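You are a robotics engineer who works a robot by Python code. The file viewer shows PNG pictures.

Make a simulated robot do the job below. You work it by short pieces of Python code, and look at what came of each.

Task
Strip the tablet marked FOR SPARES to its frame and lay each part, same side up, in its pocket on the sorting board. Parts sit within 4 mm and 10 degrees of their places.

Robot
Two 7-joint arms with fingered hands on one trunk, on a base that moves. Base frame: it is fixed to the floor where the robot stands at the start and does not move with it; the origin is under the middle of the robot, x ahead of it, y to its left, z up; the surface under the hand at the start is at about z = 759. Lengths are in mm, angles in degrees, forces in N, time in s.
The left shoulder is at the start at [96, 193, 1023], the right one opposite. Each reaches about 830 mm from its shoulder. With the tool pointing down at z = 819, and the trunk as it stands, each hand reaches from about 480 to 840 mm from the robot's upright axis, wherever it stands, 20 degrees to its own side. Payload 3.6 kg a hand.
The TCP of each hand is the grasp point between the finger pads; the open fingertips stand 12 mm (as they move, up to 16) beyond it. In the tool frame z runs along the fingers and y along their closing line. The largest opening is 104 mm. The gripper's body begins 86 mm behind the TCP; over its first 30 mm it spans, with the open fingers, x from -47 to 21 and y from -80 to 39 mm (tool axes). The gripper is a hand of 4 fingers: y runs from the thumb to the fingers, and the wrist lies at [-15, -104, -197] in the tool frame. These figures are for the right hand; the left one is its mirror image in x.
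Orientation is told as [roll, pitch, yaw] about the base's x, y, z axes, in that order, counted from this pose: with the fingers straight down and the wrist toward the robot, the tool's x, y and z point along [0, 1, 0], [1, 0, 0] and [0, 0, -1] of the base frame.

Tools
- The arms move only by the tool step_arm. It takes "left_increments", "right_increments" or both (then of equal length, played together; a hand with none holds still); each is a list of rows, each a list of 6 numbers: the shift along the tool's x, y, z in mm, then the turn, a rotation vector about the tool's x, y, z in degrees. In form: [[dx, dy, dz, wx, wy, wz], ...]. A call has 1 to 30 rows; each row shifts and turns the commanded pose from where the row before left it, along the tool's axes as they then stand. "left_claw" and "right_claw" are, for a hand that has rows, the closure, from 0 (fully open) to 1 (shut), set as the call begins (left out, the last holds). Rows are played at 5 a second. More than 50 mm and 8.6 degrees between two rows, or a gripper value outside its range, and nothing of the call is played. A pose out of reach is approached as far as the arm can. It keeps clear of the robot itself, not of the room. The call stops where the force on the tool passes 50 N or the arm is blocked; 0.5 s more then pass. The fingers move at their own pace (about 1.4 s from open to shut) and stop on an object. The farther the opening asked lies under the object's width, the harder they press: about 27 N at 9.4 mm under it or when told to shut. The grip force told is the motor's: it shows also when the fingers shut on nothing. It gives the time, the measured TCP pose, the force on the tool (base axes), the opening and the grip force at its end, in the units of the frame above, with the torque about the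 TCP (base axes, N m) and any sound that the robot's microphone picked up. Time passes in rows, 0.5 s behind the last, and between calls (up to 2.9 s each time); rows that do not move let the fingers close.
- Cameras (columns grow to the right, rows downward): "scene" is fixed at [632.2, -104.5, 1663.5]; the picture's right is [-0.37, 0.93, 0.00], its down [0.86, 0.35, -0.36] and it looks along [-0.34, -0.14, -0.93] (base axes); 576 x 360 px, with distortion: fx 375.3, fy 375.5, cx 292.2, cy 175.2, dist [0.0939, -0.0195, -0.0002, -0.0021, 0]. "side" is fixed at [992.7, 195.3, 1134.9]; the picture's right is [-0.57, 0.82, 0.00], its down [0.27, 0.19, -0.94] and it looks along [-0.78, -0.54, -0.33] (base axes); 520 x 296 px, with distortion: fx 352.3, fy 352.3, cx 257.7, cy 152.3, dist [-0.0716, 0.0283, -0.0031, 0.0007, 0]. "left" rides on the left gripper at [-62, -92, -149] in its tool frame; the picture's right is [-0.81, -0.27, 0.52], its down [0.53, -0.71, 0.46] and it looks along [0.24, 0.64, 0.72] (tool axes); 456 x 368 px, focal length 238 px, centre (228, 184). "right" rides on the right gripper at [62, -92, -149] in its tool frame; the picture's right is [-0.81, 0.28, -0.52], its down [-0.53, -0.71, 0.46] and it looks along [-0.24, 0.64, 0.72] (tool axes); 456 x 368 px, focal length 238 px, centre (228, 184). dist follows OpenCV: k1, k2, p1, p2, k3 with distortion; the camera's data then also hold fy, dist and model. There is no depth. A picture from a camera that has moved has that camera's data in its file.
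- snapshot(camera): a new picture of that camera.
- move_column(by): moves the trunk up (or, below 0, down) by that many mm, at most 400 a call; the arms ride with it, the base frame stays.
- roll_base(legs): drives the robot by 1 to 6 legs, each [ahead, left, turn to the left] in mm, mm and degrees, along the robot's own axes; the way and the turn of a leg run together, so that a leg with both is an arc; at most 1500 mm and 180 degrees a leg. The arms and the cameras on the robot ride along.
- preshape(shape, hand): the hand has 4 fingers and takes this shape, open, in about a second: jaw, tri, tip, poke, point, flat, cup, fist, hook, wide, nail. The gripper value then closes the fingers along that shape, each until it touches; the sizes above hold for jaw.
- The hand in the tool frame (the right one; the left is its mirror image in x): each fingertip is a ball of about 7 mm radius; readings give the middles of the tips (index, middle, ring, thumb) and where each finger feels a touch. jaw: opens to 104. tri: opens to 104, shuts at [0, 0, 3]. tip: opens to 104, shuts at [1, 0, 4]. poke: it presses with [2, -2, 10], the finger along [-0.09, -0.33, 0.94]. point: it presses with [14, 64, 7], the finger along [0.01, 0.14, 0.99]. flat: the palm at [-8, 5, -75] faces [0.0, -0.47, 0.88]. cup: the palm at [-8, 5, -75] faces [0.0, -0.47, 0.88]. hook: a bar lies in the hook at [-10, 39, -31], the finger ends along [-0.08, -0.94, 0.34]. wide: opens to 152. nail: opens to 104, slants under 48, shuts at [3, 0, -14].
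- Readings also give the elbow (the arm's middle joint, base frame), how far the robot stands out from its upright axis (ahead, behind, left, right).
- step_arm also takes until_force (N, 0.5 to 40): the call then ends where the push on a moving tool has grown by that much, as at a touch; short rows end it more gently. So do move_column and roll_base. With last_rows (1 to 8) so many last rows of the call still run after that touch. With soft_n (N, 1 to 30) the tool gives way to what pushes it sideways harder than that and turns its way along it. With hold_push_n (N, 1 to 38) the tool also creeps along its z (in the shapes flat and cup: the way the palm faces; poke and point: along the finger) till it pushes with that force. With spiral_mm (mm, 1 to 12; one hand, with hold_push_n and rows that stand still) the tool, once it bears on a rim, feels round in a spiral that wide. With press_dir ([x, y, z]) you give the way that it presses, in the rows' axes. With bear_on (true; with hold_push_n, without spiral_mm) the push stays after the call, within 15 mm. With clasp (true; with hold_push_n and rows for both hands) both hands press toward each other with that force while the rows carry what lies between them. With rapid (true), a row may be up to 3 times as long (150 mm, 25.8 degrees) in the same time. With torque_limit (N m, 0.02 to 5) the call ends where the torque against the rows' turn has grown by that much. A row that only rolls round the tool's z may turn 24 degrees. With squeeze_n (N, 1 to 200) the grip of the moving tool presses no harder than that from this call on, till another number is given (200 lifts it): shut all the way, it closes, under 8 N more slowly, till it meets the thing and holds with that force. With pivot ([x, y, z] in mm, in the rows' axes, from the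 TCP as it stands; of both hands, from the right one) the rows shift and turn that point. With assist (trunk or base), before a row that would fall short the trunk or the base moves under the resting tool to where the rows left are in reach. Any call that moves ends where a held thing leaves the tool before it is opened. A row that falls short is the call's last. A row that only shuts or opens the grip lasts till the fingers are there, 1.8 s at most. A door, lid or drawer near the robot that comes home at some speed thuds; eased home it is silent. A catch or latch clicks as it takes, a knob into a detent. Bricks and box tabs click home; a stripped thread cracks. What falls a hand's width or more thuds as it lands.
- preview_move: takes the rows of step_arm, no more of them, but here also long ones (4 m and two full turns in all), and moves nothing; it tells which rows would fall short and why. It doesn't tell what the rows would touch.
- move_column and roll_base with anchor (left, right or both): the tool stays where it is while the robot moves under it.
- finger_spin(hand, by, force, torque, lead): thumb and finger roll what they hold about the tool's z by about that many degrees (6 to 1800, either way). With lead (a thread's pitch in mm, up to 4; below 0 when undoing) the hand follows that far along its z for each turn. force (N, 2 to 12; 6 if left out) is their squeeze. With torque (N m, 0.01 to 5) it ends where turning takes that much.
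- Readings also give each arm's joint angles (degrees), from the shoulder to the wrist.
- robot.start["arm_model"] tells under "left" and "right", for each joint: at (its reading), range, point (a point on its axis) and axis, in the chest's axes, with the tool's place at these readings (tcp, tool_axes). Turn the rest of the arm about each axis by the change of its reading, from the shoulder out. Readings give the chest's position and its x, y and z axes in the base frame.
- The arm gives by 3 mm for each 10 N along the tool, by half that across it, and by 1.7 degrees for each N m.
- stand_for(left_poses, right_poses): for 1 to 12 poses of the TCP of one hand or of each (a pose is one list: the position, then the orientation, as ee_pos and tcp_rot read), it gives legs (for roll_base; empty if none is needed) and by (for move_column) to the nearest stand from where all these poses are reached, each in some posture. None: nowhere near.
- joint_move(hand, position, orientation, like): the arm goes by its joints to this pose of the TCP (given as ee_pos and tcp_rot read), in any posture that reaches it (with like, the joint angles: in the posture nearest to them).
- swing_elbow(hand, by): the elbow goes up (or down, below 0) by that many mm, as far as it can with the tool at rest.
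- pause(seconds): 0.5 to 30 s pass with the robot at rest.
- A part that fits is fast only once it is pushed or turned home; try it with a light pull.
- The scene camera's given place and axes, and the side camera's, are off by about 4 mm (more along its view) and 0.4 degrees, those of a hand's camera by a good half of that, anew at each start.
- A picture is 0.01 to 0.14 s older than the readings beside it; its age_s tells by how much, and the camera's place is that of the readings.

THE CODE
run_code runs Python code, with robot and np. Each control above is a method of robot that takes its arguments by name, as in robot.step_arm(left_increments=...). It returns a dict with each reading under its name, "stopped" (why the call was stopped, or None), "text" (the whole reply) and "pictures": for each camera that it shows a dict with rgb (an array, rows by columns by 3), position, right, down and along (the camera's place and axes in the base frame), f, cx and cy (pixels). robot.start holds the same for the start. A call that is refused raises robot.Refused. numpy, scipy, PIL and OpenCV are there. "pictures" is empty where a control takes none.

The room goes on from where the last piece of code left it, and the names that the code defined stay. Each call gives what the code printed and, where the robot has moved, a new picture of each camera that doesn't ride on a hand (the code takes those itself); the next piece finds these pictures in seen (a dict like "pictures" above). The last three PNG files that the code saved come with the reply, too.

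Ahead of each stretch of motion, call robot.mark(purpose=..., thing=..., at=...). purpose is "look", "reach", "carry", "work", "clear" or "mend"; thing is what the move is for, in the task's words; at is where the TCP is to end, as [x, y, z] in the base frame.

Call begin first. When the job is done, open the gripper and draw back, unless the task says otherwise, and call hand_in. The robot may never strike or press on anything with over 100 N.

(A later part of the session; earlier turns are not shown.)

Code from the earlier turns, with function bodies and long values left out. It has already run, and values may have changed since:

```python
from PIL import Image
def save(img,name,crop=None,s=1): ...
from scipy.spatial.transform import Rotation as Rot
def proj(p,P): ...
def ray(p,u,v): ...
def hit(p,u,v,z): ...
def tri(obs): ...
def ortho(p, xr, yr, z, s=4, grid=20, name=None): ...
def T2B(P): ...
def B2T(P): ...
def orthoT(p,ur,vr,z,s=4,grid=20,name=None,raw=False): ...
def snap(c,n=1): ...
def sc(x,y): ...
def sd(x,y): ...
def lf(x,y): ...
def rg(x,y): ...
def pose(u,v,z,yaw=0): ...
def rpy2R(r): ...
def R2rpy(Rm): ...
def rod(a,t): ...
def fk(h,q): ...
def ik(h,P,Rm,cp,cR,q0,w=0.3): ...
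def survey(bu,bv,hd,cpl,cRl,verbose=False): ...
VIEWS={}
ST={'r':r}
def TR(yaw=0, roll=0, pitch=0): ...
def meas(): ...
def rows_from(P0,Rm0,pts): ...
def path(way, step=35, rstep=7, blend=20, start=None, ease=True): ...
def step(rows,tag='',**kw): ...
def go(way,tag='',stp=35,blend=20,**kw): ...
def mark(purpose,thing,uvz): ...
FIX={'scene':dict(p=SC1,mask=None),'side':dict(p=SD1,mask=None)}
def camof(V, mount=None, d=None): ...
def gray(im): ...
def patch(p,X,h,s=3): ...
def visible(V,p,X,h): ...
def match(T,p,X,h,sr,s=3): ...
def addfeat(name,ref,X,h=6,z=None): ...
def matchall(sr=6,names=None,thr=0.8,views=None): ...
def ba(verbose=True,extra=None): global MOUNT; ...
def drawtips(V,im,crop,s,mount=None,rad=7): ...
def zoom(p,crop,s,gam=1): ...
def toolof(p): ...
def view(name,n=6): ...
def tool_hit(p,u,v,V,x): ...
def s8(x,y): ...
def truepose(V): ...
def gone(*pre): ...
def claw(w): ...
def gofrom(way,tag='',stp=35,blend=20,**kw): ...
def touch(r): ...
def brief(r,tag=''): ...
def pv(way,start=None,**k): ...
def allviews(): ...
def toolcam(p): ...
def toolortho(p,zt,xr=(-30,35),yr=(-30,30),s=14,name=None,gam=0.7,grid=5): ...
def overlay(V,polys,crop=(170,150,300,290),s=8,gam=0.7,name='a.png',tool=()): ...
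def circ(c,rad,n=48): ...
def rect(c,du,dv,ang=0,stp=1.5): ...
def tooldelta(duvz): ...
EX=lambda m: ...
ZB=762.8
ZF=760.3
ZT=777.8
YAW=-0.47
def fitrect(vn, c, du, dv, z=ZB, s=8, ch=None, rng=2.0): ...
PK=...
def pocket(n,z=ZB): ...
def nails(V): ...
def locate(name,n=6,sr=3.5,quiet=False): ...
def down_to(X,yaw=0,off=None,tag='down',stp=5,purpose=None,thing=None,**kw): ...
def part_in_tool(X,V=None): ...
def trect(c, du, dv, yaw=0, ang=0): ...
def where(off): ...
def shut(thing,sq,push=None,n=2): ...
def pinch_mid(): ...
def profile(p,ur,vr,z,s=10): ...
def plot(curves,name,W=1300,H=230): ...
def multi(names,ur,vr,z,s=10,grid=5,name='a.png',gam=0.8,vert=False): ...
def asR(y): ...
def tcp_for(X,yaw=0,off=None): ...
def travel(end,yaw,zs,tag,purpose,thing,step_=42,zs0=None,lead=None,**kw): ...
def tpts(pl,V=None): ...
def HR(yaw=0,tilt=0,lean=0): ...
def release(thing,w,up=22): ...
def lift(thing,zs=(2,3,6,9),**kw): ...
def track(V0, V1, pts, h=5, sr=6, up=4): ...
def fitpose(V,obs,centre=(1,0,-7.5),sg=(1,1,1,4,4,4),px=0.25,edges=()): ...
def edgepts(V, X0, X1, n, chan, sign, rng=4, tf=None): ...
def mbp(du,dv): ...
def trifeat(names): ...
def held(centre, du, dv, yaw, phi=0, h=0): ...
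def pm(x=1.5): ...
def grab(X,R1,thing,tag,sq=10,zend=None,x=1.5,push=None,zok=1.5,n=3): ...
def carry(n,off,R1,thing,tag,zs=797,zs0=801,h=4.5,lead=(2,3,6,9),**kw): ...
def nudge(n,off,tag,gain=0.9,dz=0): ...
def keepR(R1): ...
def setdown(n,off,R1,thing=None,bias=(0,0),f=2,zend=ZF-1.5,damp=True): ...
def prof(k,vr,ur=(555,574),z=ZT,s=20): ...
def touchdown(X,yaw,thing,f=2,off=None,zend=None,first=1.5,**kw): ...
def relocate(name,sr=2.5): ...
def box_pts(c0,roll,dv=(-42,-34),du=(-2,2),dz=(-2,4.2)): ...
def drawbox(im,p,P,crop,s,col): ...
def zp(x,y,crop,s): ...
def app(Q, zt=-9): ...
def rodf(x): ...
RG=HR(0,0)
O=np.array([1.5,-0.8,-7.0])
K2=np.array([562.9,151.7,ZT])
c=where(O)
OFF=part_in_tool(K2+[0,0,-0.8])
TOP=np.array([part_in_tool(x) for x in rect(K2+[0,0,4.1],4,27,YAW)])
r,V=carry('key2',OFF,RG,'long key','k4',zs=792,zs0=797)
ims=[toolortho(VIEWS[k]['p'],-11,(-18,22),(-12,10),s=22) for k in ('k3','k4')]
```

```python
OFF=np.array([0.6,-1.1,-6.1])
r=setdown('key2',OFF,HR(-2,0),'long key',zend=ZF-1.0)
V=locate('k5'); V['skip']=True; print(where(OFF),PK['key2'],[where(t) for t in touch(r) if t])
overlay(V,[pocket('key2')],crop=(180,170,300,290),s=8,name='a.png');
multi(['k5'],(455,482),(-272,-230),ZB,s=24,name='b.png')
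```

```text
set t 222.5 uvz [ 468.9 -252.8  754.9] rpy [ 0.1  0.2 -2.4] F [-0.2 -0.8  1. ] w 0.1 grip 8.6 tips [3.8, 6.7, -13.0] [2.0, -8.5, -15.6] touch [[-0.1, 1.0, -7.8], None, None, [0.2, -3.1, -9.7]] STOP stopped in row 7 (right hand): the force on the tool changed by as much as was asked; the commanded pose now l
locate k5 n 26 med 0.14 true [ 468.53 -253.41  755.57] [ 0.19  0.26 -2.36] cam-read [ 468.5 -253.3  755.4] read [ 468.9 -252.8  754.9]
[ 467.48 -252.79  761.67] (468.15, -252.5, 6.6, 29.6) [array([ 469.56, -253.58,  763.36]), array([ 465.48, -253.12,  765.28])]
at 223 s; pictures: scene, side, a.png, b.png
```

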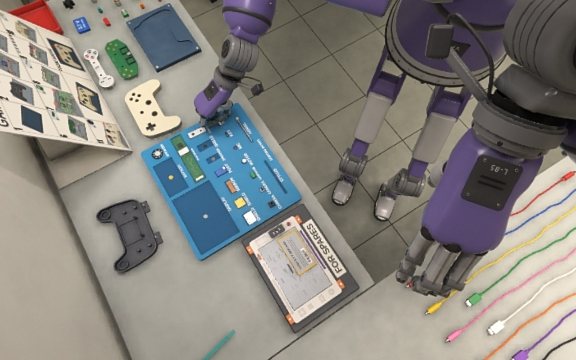

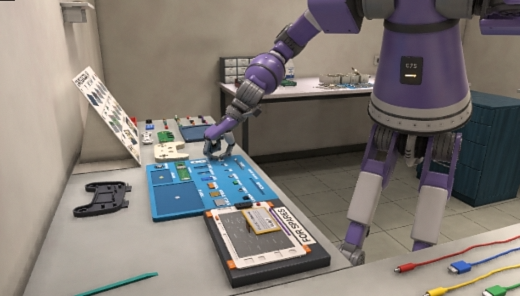

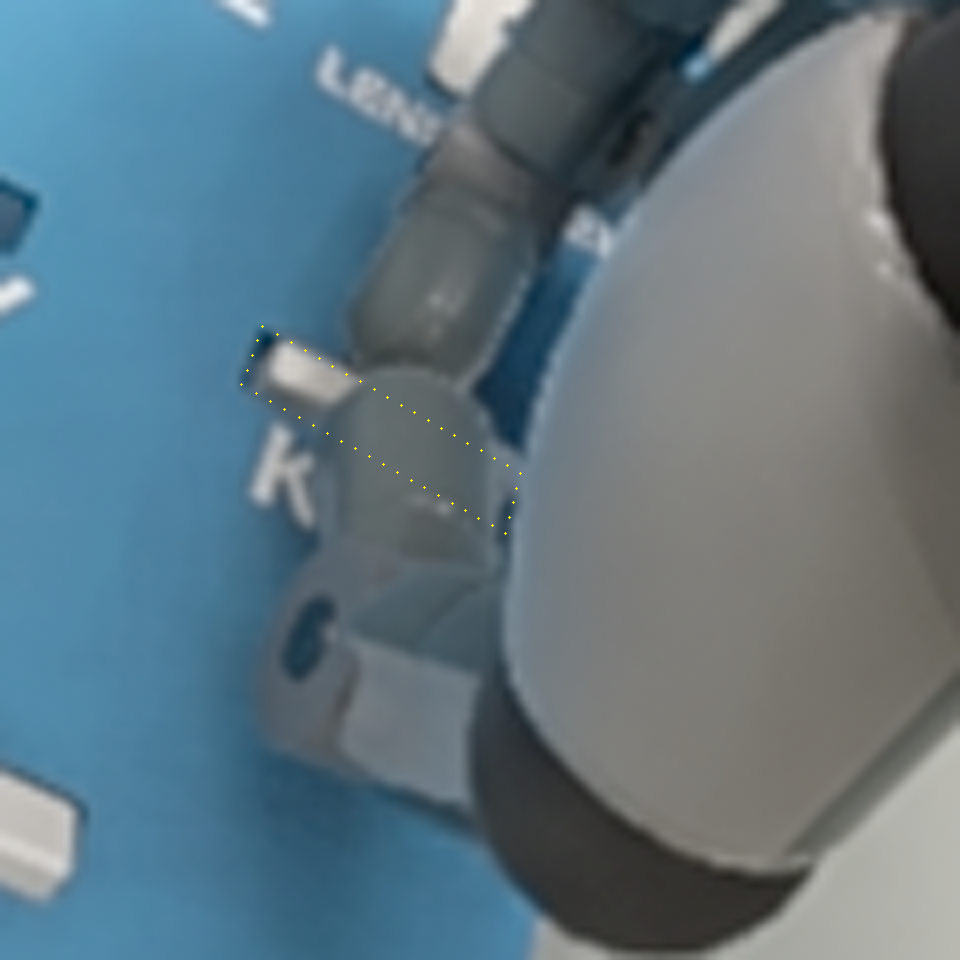

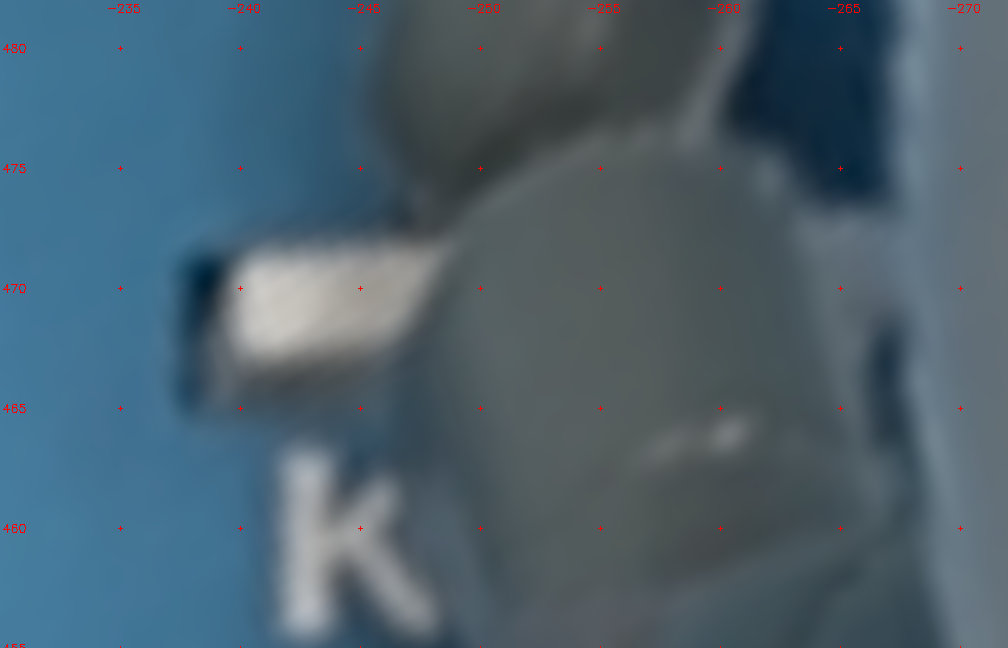

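```python
r=release('long key',5.5,up=16)
V=locate('k6')
multi(['k6'],(408,482),(-272,-200),ZB,s=14,name='a.png')
```

```text
release t 224.2 uvz [ 469.  -252.5  772.7] rpy [ 0.1  0.3 -2.2] F [-0.2 -1.   0.2] w 5.5 grip 0.0 tips [3.6, 9.4, -12.8] [1.5, -10.2, -15.4] touch None 
locate k6 n 27 med 0.11 true [ 468.43 -252.49  772.39] [ 0.1   0.27 -2.33] cam-read [ 468.4 -252.2  772.4] read [ 469.  -252.5  772.7]
at 224 s; pictures: scene, side, a.png
```

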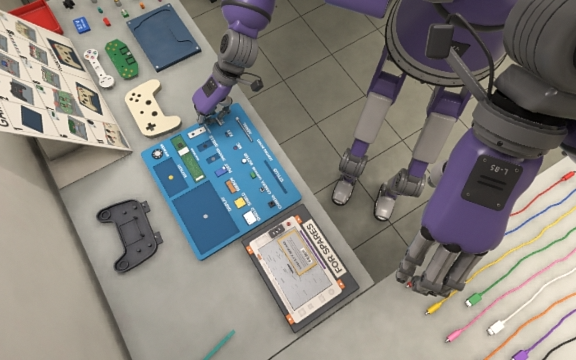

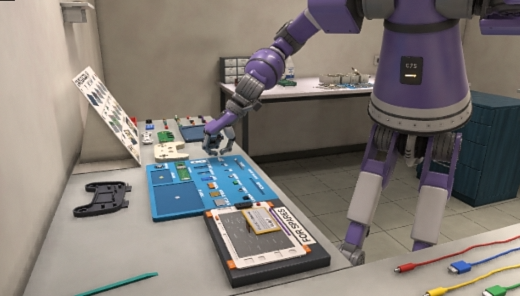

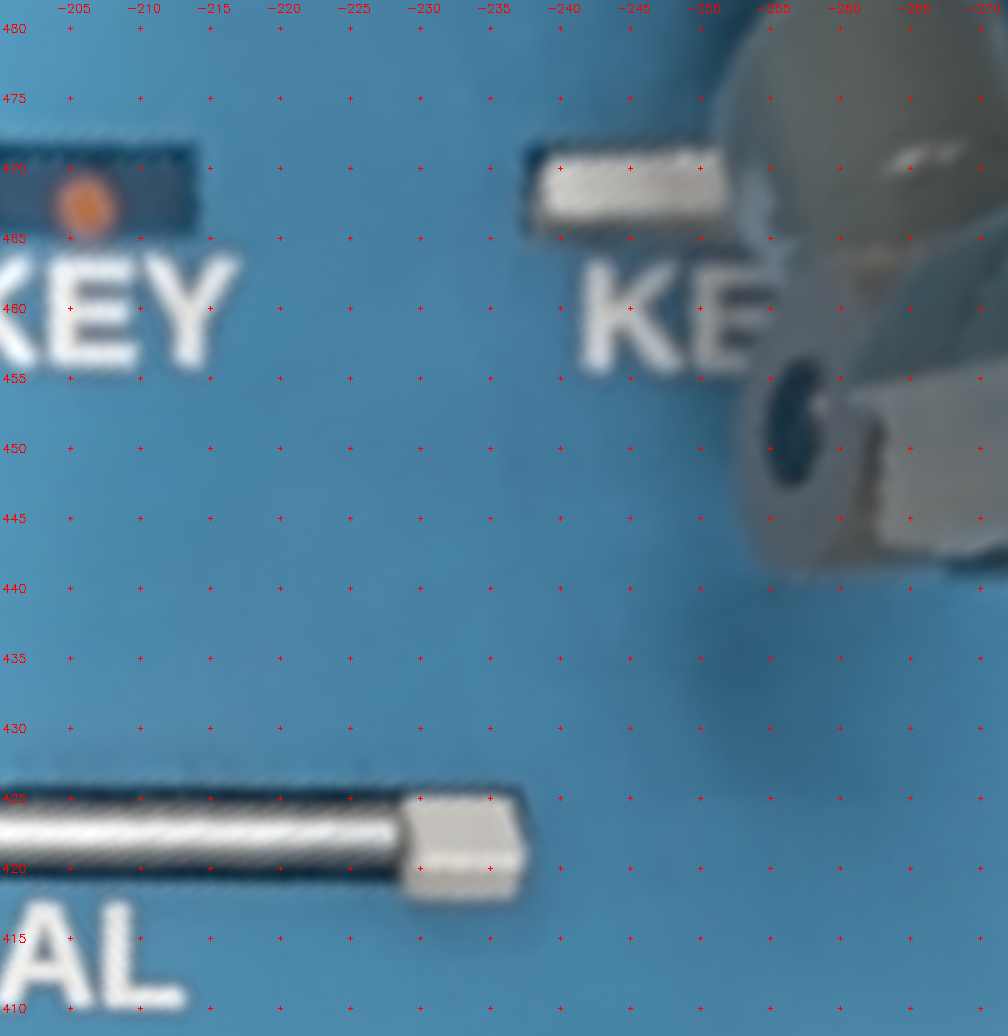

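```python
R9=HR(90,0); ON=np.array([-0.5,-0.8,-8.1]); PB=np.array([420.5,-232.4,ZB+1.8]); AXP=np.array([422.45,-232.4,ZB+0.25])
want=T2B(np.array([np.sin(np.radians(-YAW)),np.cos(np.radians(YAW)),0]))
P0,Rm0=ST['true']; R1=keepR(R9)
def rolled(P,R,a,ax,dz=0,du=0):
    Q=Rot.from_rotvec(want*np.radians(a)).as_matrix(); A=T2B(ax); return A+Q@(P-A)+T2B([du,0,dz]),Q@R
Pg=T2B(PB)-R1@ON
rows=path([(B2T(Pg+[0,0,10]),R1)],step=30,rstep=8,start=(P0,Rm0),blend=10)
pts=[(Pg,R1)]+[rolled(Pg,R1,a,AXP,0.7) for a in np.arange(6,49,6)]
rows=rows+rows_from(Pg+[0,0,10],R1,pts); print(len(rows))
print(robot.preview_move(right_increments=rows)['text'].split('\nright fingertips')[0][:600])
```

```text
23
every row is in reach
at 224 s; pictures: scene, side
```

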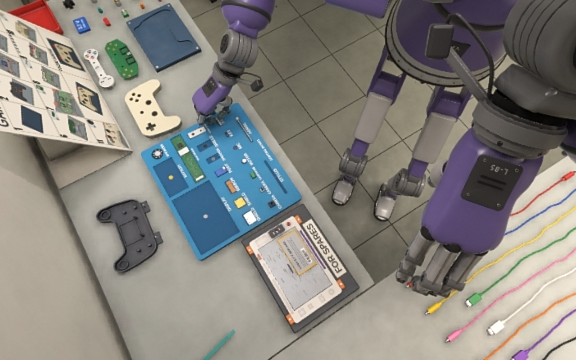

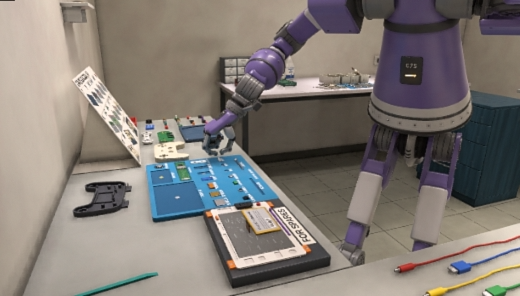

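```python
rows=path([(B2T(Pg+[0,0,8.5]),R1)],step=30,rstep=8,start=(P0,Rm0),blend=10)
mark('mend','aerial',B2T(Pg+[0,0,8.5]))
r=step(rows,'to block',right_claw=claw(10))
V=locate('n1'); print(where(ON))
def blockpts(r_,ax=(422.5,ZB+0.23),v=(-228.5,-236.3)):
    return box_pts(np.array([ax[0],0,ax[1]]),r_,(v[0],v[1]))+[-v[0]*np.tan(np.radians(-YAW)),0,0]
crop=(190,180,280,270); im=np.ascontiguousarray(overlay(V,[pocket('aerial')],tool=nails(V),crop=crop,s=10,name=None)); drawbox(im,camof(V),blockpts(60),crop,10,(0,255,0)); Image.fromarray(im).save('a.png')
```

```text
to block t 228.4 uvz [ 420.3 -231.9  765.2] rpy [-0.2  0.2 89.6] F [-0.1 -0.2  0.1] w 10.1 grip 0.0 tips [2.8, 12.1, -13.9] [1.8, -11.8, -15.0] touch None 
locate n1 n 7 med 0.1 true [ 420.58 -231.46  764.96] [-5.000e-02  2.700e-01  8.959e+01] cam-read [ 420.  -232.4  764.4] read [ 420.3 -231.9  765.2]
[ 421.07 -232.22  773.06]
at 228 s; pictures: scene, side, a.png
```

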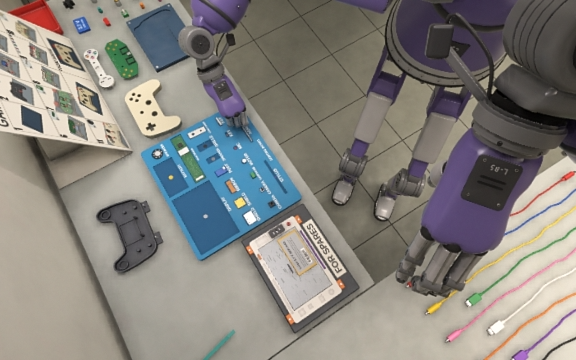

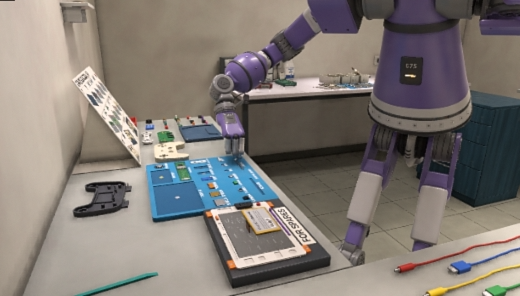

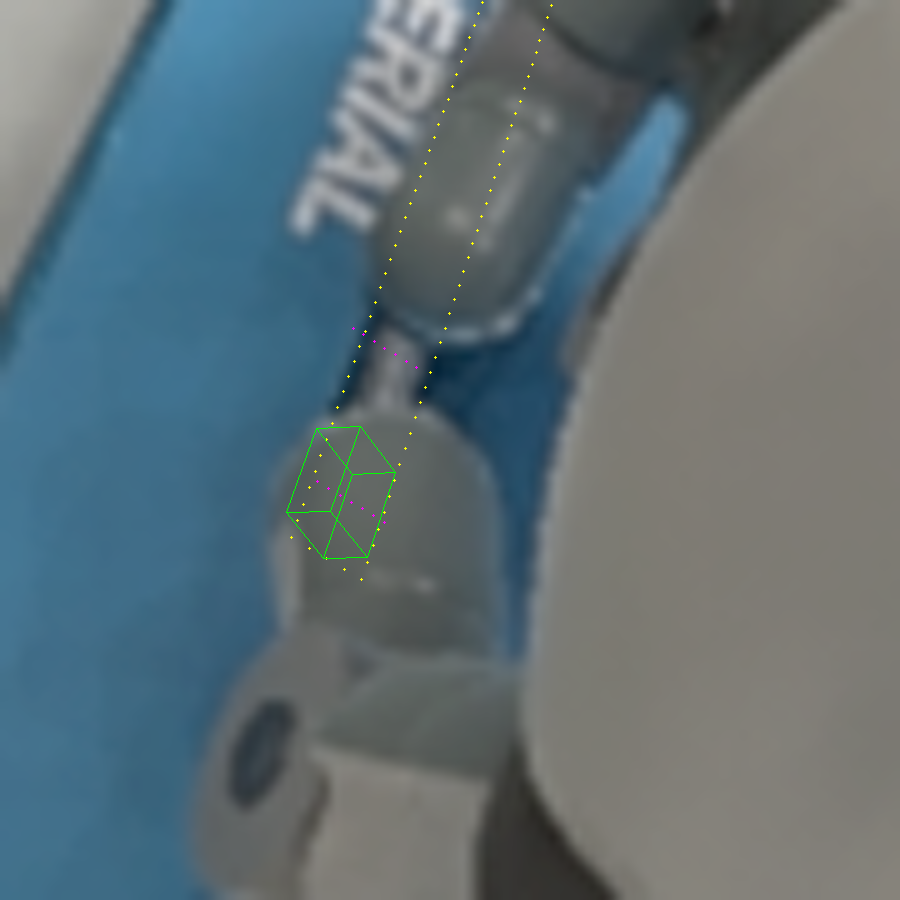

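```python
PB=np.array([420.3,-232.4,ZB+1.8])
r=touchdown(PB,R9,'aerial',off=ON,zend=ZB+1.5,first=1.0,f=1.5)
V=locate('n2'); V['skip']=True; c=where(ON); print(c,[where(t) for t in (touch(r) or []) if t])
crop=(190,180,280,270); im=np.ascontiguousarray(overlay(V,[pocket('aerial')],tool=nails(V),crop=crop,s=10,name=None)); drawbox(im,camof(V),blockpts(60),crop,10,(0,255,0)); Image.fromarray(im).save('a.png')
```

```text
touch t 230.4 uvz [ 419.4 -232.5  757.6] rpy [-0.1  0.2 89.5] F [ 0.4 -0.4 -0.3] w 10.1 grip 0.0 tips [2.8, 12.1, -13.9] [1.8, -11.8, -15.0] touch None 
locate n2 n 7 med 0.08 true [ 420.59 -231.95  755.93] [-0.19  0.1  89.56] cam-read [ 419.6 -232.4  756.8] read [ 419.4 -232.5  757.6]
[ 421.06 -232.74  764.03] []
at 231 s; pictures: scene, side, a.png
```

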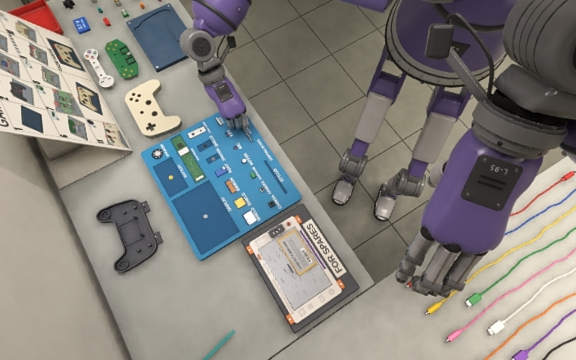

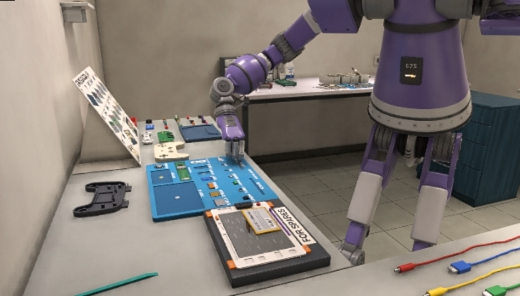

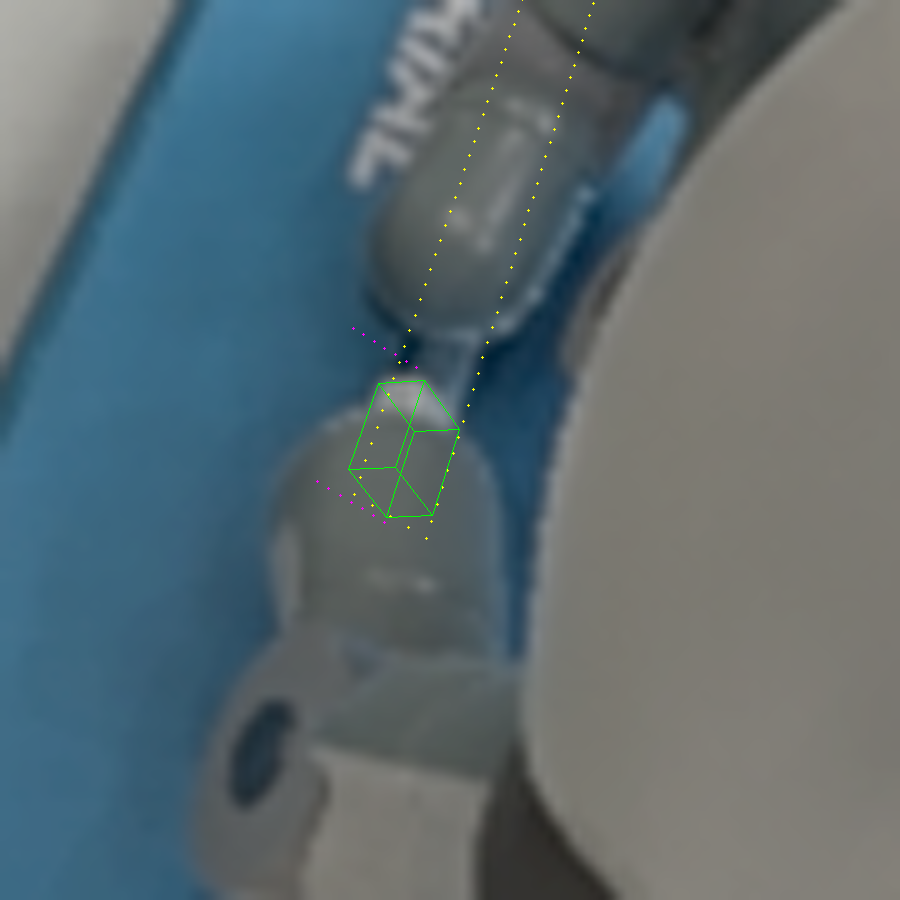

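```python
r=step([tooldelta((-0.6,0.2,0.4))],'nudge')
V=locate('n3'); V['skip']=True; c=where(ON); print(c,[where(t) for t in (touch(r) or []) if t])
if 419.2<c[0]<421.0 and 763.7<c[2]<765.6:
    r=shut('aerial',8,n=3); mark('mend','aerial',B2T(ST['true'][0]))
    V=locate('n4'); V['skip']=True; print(where(ON),[where(t) for t in (touch(r) or []) if t])
crop=(190,180,280,270); im=np.ascontiguousarray(overlay(V,[pocket('aerial')],tool=nails(V),crop=crop,s=10,name=None)); drawbox(im,camof(V),blockpts(60),crop,10,(0,255,0)); Image.fromarray(im).save('a.png')
Image.fromarray(zoom(V['p'],(130,60,330,290),4,0.7)).save('b.png')
```

```text
nudge t 230.9 uvz [ 418.8 -232.3  756.1] rpy [-0.1  0.2 89.5] F [ 0.4 -0.7  0. ] w 10.1 grip 0.1 tips [2.8, 12.1, -13.9] [1.8, -11.8, -15.0] touch None 
locate n3 n 8 med 0.11 true [ 419.64 -231.33  756.29] [-0.21  0.19 89.48] cam-read [ 419.3 -231.8  757.5] read [ 418.8 -232.3  756.1]
[ 420.1  -232.1   764.39] []
shut t 232.6 uvz [ 418.7 -232.3  756.1] rpy [-0.1  0.2 89.5] F [ 0.2 -0.1  0.3] w 4.6 grip 8.4 tips [3.7, 9.2, -13.9] [2.9, -10.0, -15.3] touch [[-1.7, 3.2, -8.9], None, None, [-0.9, -5.0, -8.4]] 
    {'left_mean force': [0.09, 0.01, -0.1], 'right_mean force': [0.1, 0.07, 0.13]}
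locate n4 n 8 med 0.12 true [ 419.54 -231.44  756.34] [-0.22  0.18 89.47] cam-read [ 419.2 -231.9  757.6] read [ 418.7 -232.3  756.1]
[ 420.   -232.22  764.44] [array([ 421.23, -228.23,  765.23]), array([ 420.36, -236.42,  764.75])]
at 233 s; pictures: scene, side, a.png, b.png
```

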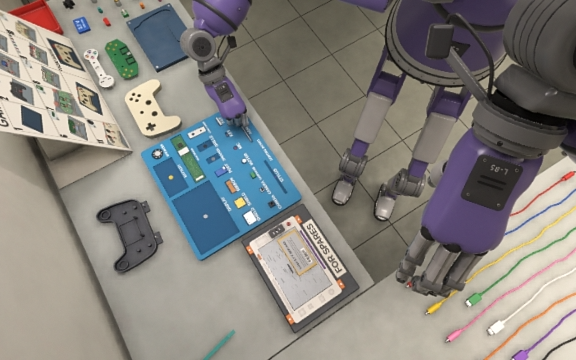

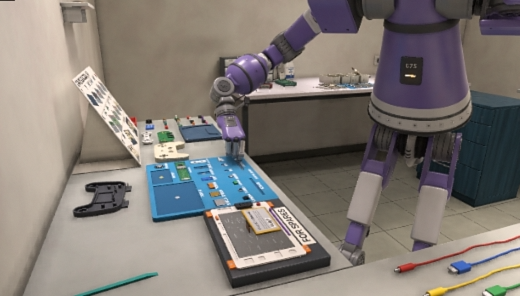

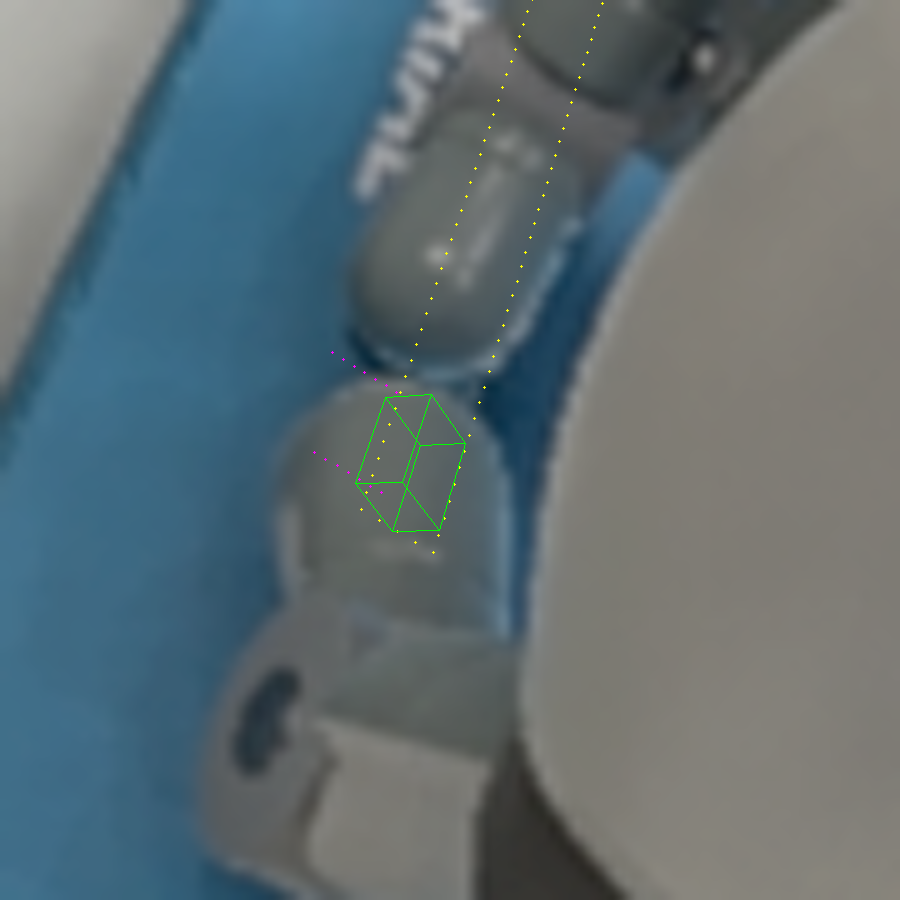

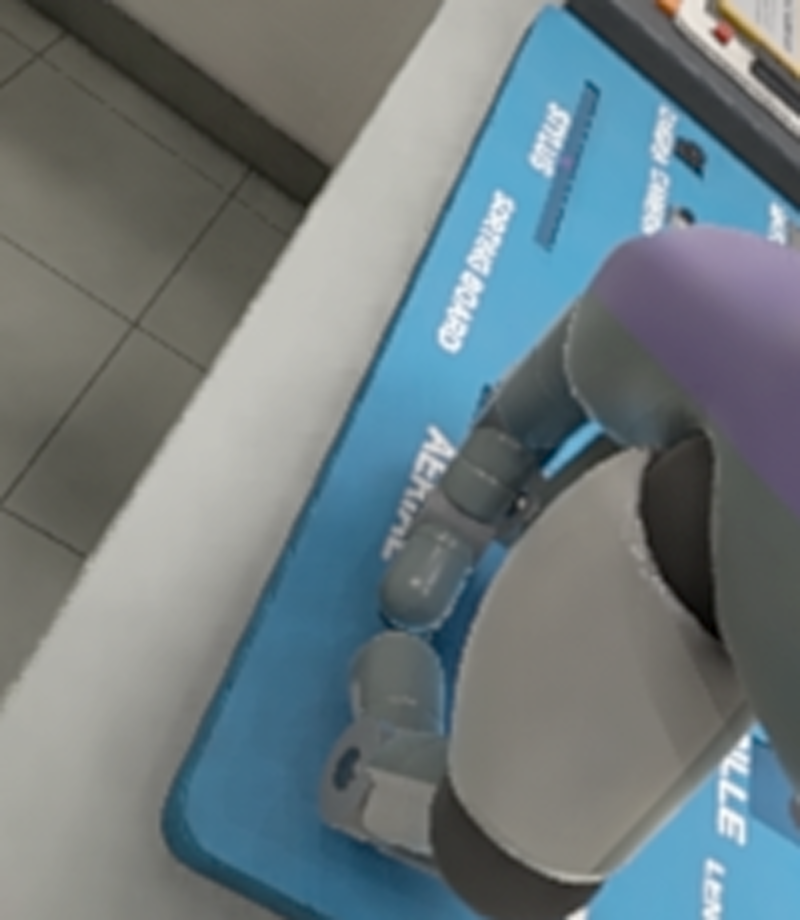

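```python
P0,Rm0=ST['true']; OAX=part_in_tool(AXP+[0.05,0,0]); UPT=Rm0.T@T2B(np.array([-np.sin(np.radians(60)),0,np.cos(np.radians(60))]))
angs=np.arange(3,45.1,3)
pts=[rolled(P0,Rm0,a,AXP+[0.05,0,0],dz=0.7*min(1,a/6)-0.4*max(0,(a-30)/15),du=-0.3*min(1,a/15)) for a in angs]
rows=rows_from(P0,Rm0,pts)
mark('mend','aerial',B2T(pts[-1][0]))
r=step(rows,'roll',until_force=6)
V=locate('n5'); V['skip']=True; print(where(OAX),[where(t) for t in (touch(r) or []) if t])
up=B2T(ST['true'][1]@UPT); print('roll left',np.degrees(np.arctan2(-up[0],up[2])))
Image.fromarray(zoom(V['p'],(130,60,330,290),4,0.7)).save('b.png')
FIX['tmp']=dict(p=snap('scene',8),d=FIX['scene']['d']); multi(['tmp'],(400,450),(-255,-140),ZB,s=10,name='c.png'); FIX.pop('tmp');
```

```text
roll t 236.0 uvz [ 416.  -231.2  763.8] rpy [44.7 -0.2 89.4] F [ 0.  -0.6  4.5] w 4.4 grip 8.1 tips [3.8, 8.1, -13.6] [2.9, -10.0, -15.3] touch [[-1.0, 3.7, -7.8], None, [-34.0, 15.9, -30.5], [-0.8, -4.4, -7.9]] 
few features 0
locate n5 n 0 med 0.0 true [ 415.64 -231.36  764.65] [44.8  -0.11 89.49] cam-read [ 415.6 -231.4  764.7] read [ 416.  -231.2  763.8]
[ 422.48 -232.38  767.3 ] [array([ 421.88, -227.73,  769.49]), array([ 461.4 , -215.86,  762.37]), array([ 421.73, -235.82,  769.69])]
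roll left 14.980995227269085
at 236 s; pictures: scene, side, b.png, c.png
```

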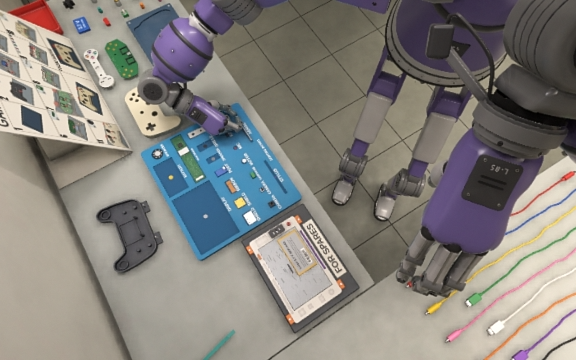

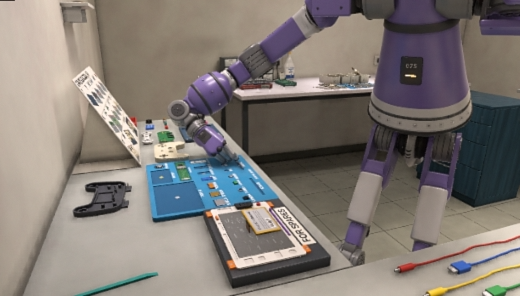

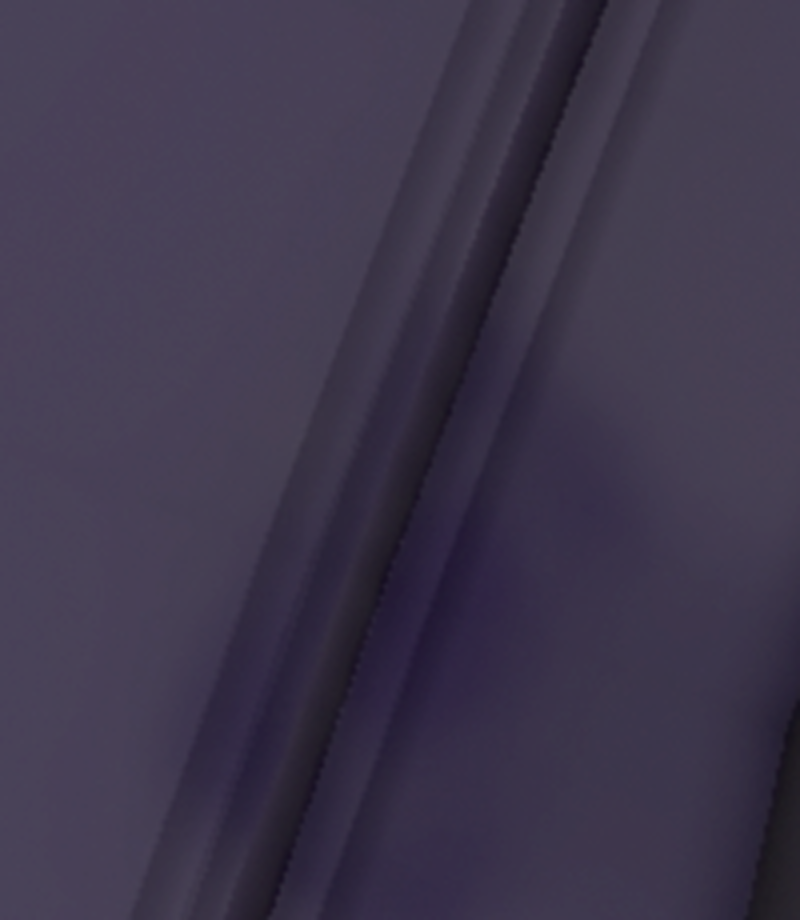

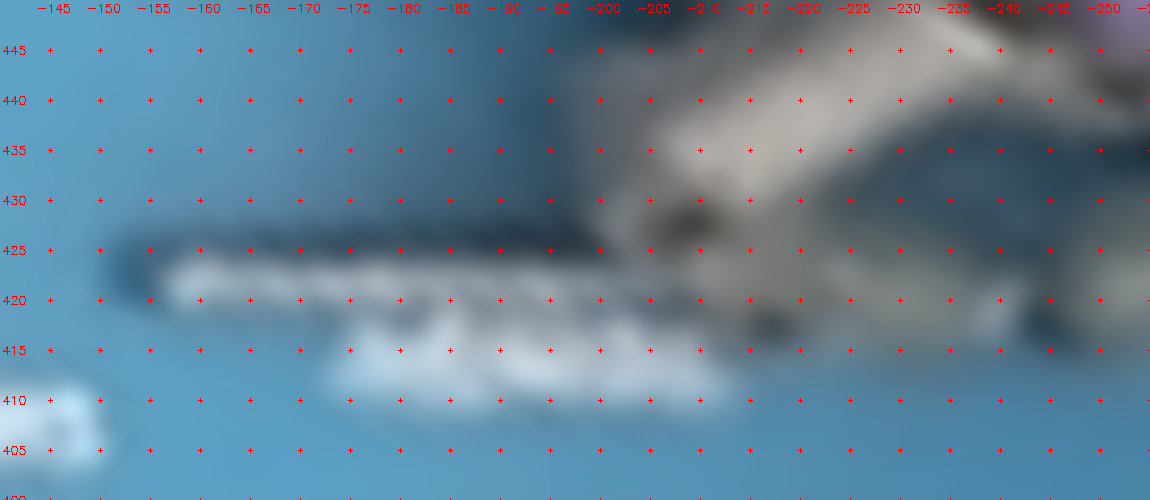

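```python
print('commanded',B2T(pts[-1][0]), ST['r']['right_joints'] if 'right_joints' in ST['r'] else [k for k in ST['r'].keys() if 'joint' in k])
Pc,Rc=pts[-1]; axc=B2T(Pc+Rc@OAX)
pts2=[rolled(Pc,Rc,-a,axc) for a in (2.5,5,7.5,10)]
rows=rows_from(Pc,Rc,pts2)
mark('mend','aerial',B2T(pts2[-1][0]))
r=step(rows,'unroll')
V=locate('n6'); V['skip']=True; print(B2T(pts2[-1][0]),where(OAX),[where(t) for t in (touch(r) or []) if t])
Image.fromarray(zoom(V['p'],(0,0,456,368),2,0.7)).save('b.png')
FIX['tmp']=dict(p=snap('scene',8),d=FIX['scene']['d']); multi(['tmp'],(400,450),(-255,-140),ZB,s=10,name='c.png'); FIX.pop('tmp');
```

```text
commanded [ 415.36097936 -231.40679193  760.70066616] ['left_joint angles', 'right_joint angles', "right joints allow a turn about the tool's z of"]
unroll t 237.1 uvz [ 415.6 -231.6  761.2] rpy [35.   0.2 89.6] F [ 0.3 -0.1 -0.4] w 4.4 grip 8.4 tips [3.8, 8.1, -13.6] [2.9, -10.0, -15.3] touch [[-1.6, 3.3, -8.5], None, None, [-1.5, -5.9, -8.0]] 
locate n6 n 8 med 0.11 true [ 415.53 -232.18  760.38] [35.04  0.2  89.67] cam-read [ 415.8 -232.1  760.9] read [ 415.6 -231.6  761.2]
[ 415.92503274 -231.41141899  759.55195723] [ 421.82 -233.15  764.15] [array([ 421.74, -228.89,  766.41]), array([ 421.31, -238.09,  766.09])]
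at 237 s; pictures: scene, side, b.png, c.png
```

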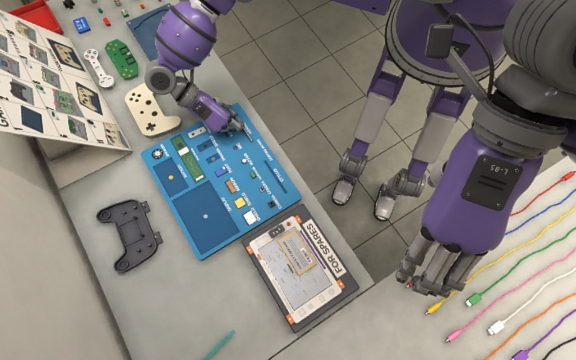

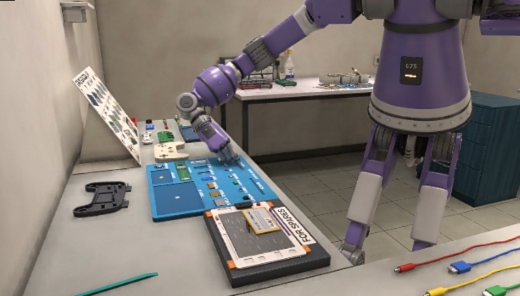

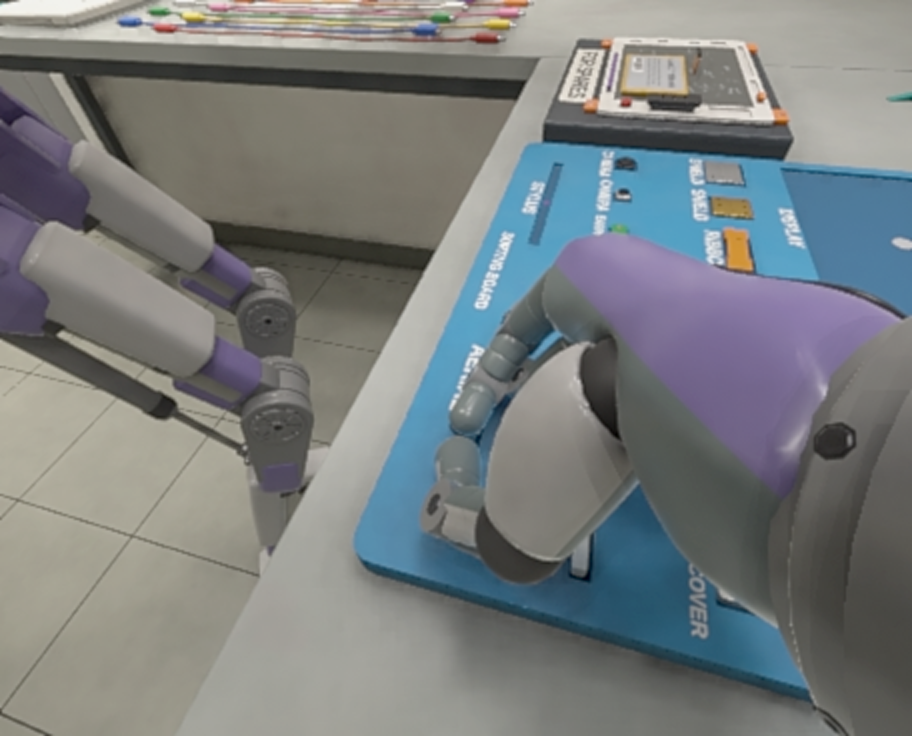

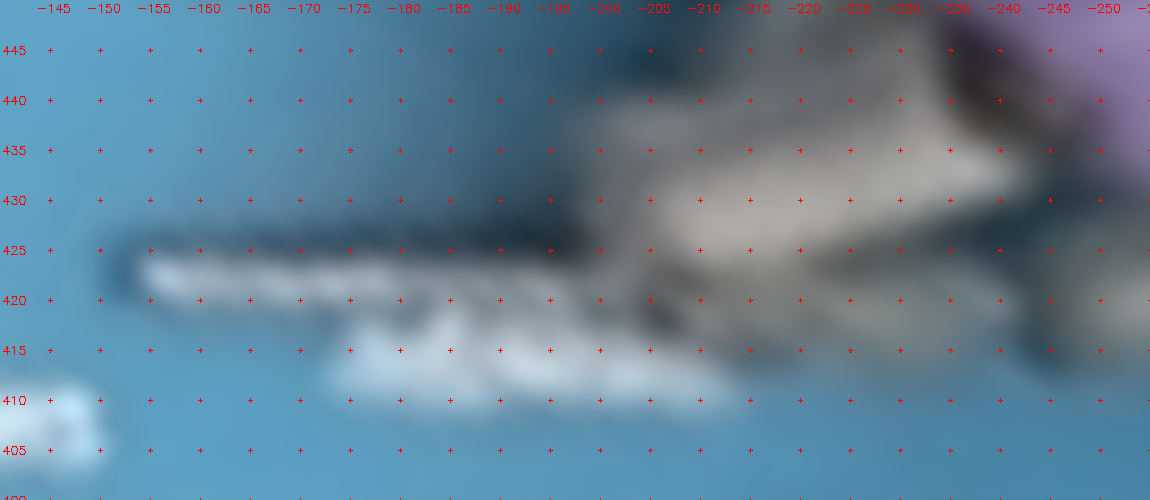

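```python
r=step([tooldelta((0.3,0.6,-0.4)),tooldelta((0,0,-0.5))],'nudge',until_force=1.5)
V=locate('n7'); V['skip']=True; print(where(OAX),[where(t) for t in (touch(r) or []) if t])
c=where(OAX)
if abs(c[0]-422.2)<1 and abs(c[1]+232.4)<1.1 and c[2]<764.4:
    P0,Rm0=ST['true']; ax=where(OAX)
    pts=[(P0+[0,0,z],Rm0) for z in (0.1,0.6,2)]+[rolled(P0,Rm0,-a,ax,dz=z) for a,z in ((2,8),(9,15),(16,22))]
    mark('clear','aerial',B2T(pts[-1][0]))
    r=step(rows_from(P0,Rm0,pts),'release',right_claw=claw(10))
    V=locate('n8')
    Image.fromarray(zoom(V['p'],(170,150,290,290),7,0.7)).save('b.png')
    FIX['tmp']=dict(p=snap('scene',8),d=FIX['scene']['d']); multi(['tmp'],(400,450),(-255,-140),ZB,s=10,name='c.png'); FIX.pop('tmp');
```

```text
nudge t 238.3 uvz [ 415.5 -230.2  760.2] rpy [35.   0.1 89.6] F [-0.3 -0.7  0.3] w 4.7 grip 8.0 tips [3.8, 7.7, -15.0] [2.9, -10.0, -15.3] touch [[-0.9, 2.9, -8.4], None, None, [-1.3, -4.7, -8.0]] STOP stopped in row 2 (right hand): the force on the tool changed by as much as was asked; the commanded pose now l
locate n7 n 9 med 0.1 true [ 416.07 -231.47  760.17] [35.03  0.23 89.62] cam-read [ 416.  -232.6  759.7] read [ 415.5 -230.2  760.2]
[ 422.36 -232.45  763.94] [array([ 421.64, -228.58,  766.52]), array([ 421.69, -236.19,  766.  ])]
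release t 240.4 uvz [ 417.3 -231.3  779.7] rpy [18.6  0.2 89.7] F [ 0.1  0.2 -0.7] w 10.3 grip 0.0 tips [3.9, 12.2, -14.1] [2.9, -12.9, -14.6] touch None 
locate n8 n 7 med 0.12 true [ 417.4  -231.36  779.47] [18.84  0.21 89.71] cam-read [ 416.5 -232.   778.9] read [ 417.3 -231.3  779.7]
at 240 s; pictures: scene, side, b.png, c.png
```

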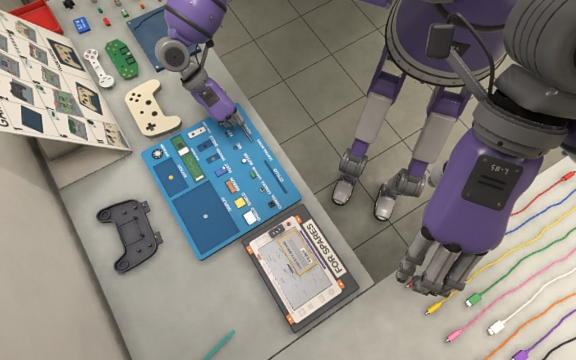

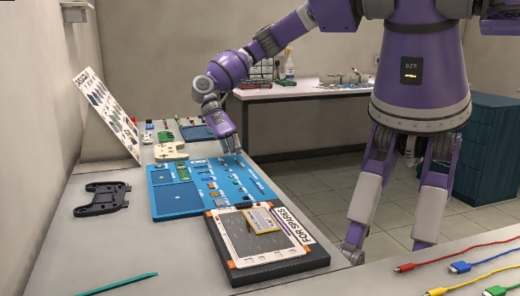

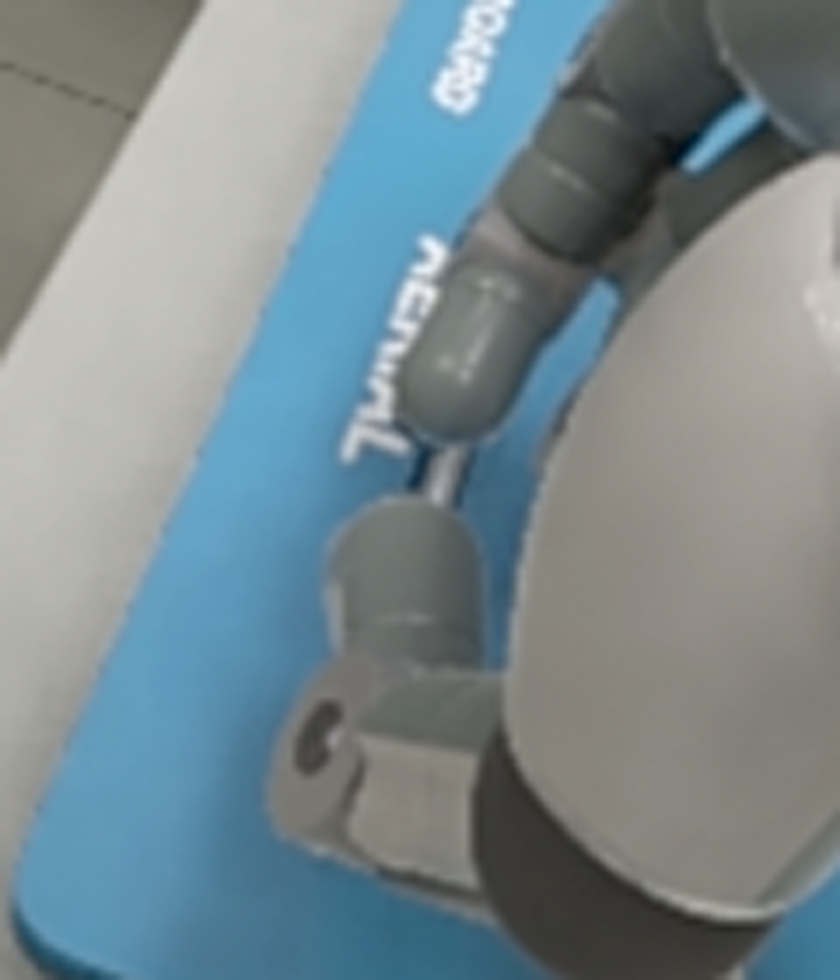

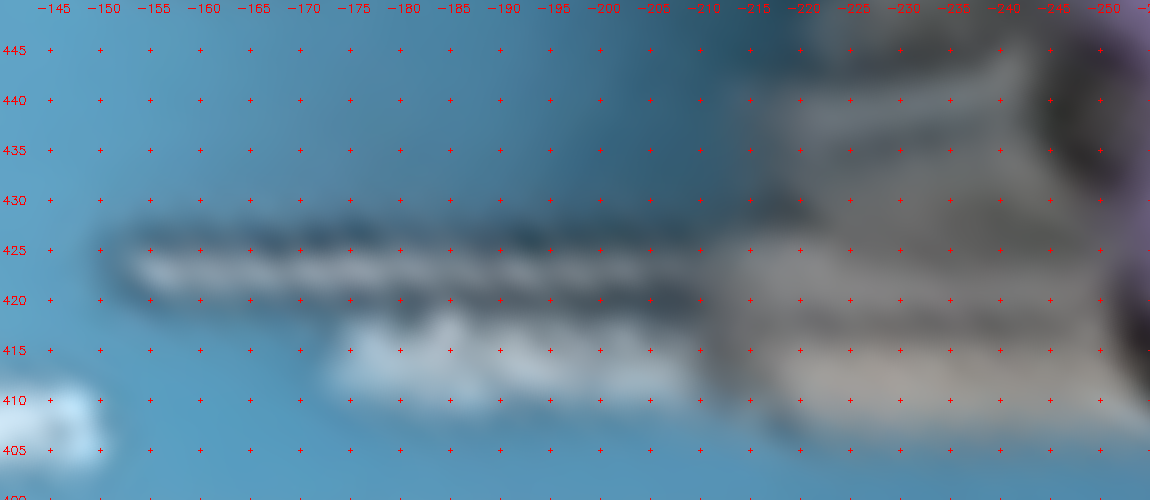

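```python
K1=np.array([562.7,119.5,ZT]); RG=HR(0,0); O=np.array([0.0,-0.8,-7.0])
r=travel(tcp_for(K1+[-0.3,0,10.5],RG,O),RG,797,'to short key','reach','short key',zs0=797,right_claw=claw(6))
V=locate('o1'); print(where(O))
overlay(V,[rect(K1+[0,0,4.1],4,13,YAW)],tool=nails(V),crop=(180,170,300,290),s=8,name='a.png');
FIX['tmp']=dict(p=snap('scene',8),d=FIX['scene']['d']); multi(['tmp'],(400,480),(-275,-140),ZB,s=8,name='c.png'); FIX.pop('tmp');
```

```text
to short key t 243.9 uvz [565.6 119.  782.1] rpy [ 0.1  0.1 -0.6] F [-0.1 -0.3 -0.2] w 6.5 grip 0.1 tips [4.0, 10.0, -14.6] [3.2, -9.9, -15.1] touch None 
locate o1 n 10 med 0.11 true [565.35 118.82 782.9 ] [ 0.18  0.14 -0.65] cam-read [564.4 118.6 783.2] read [565.6 119.  782.1]
[564.57 118.81 789.9 ]
at 244 s; pictures: scene, side, a.png, c.png
```

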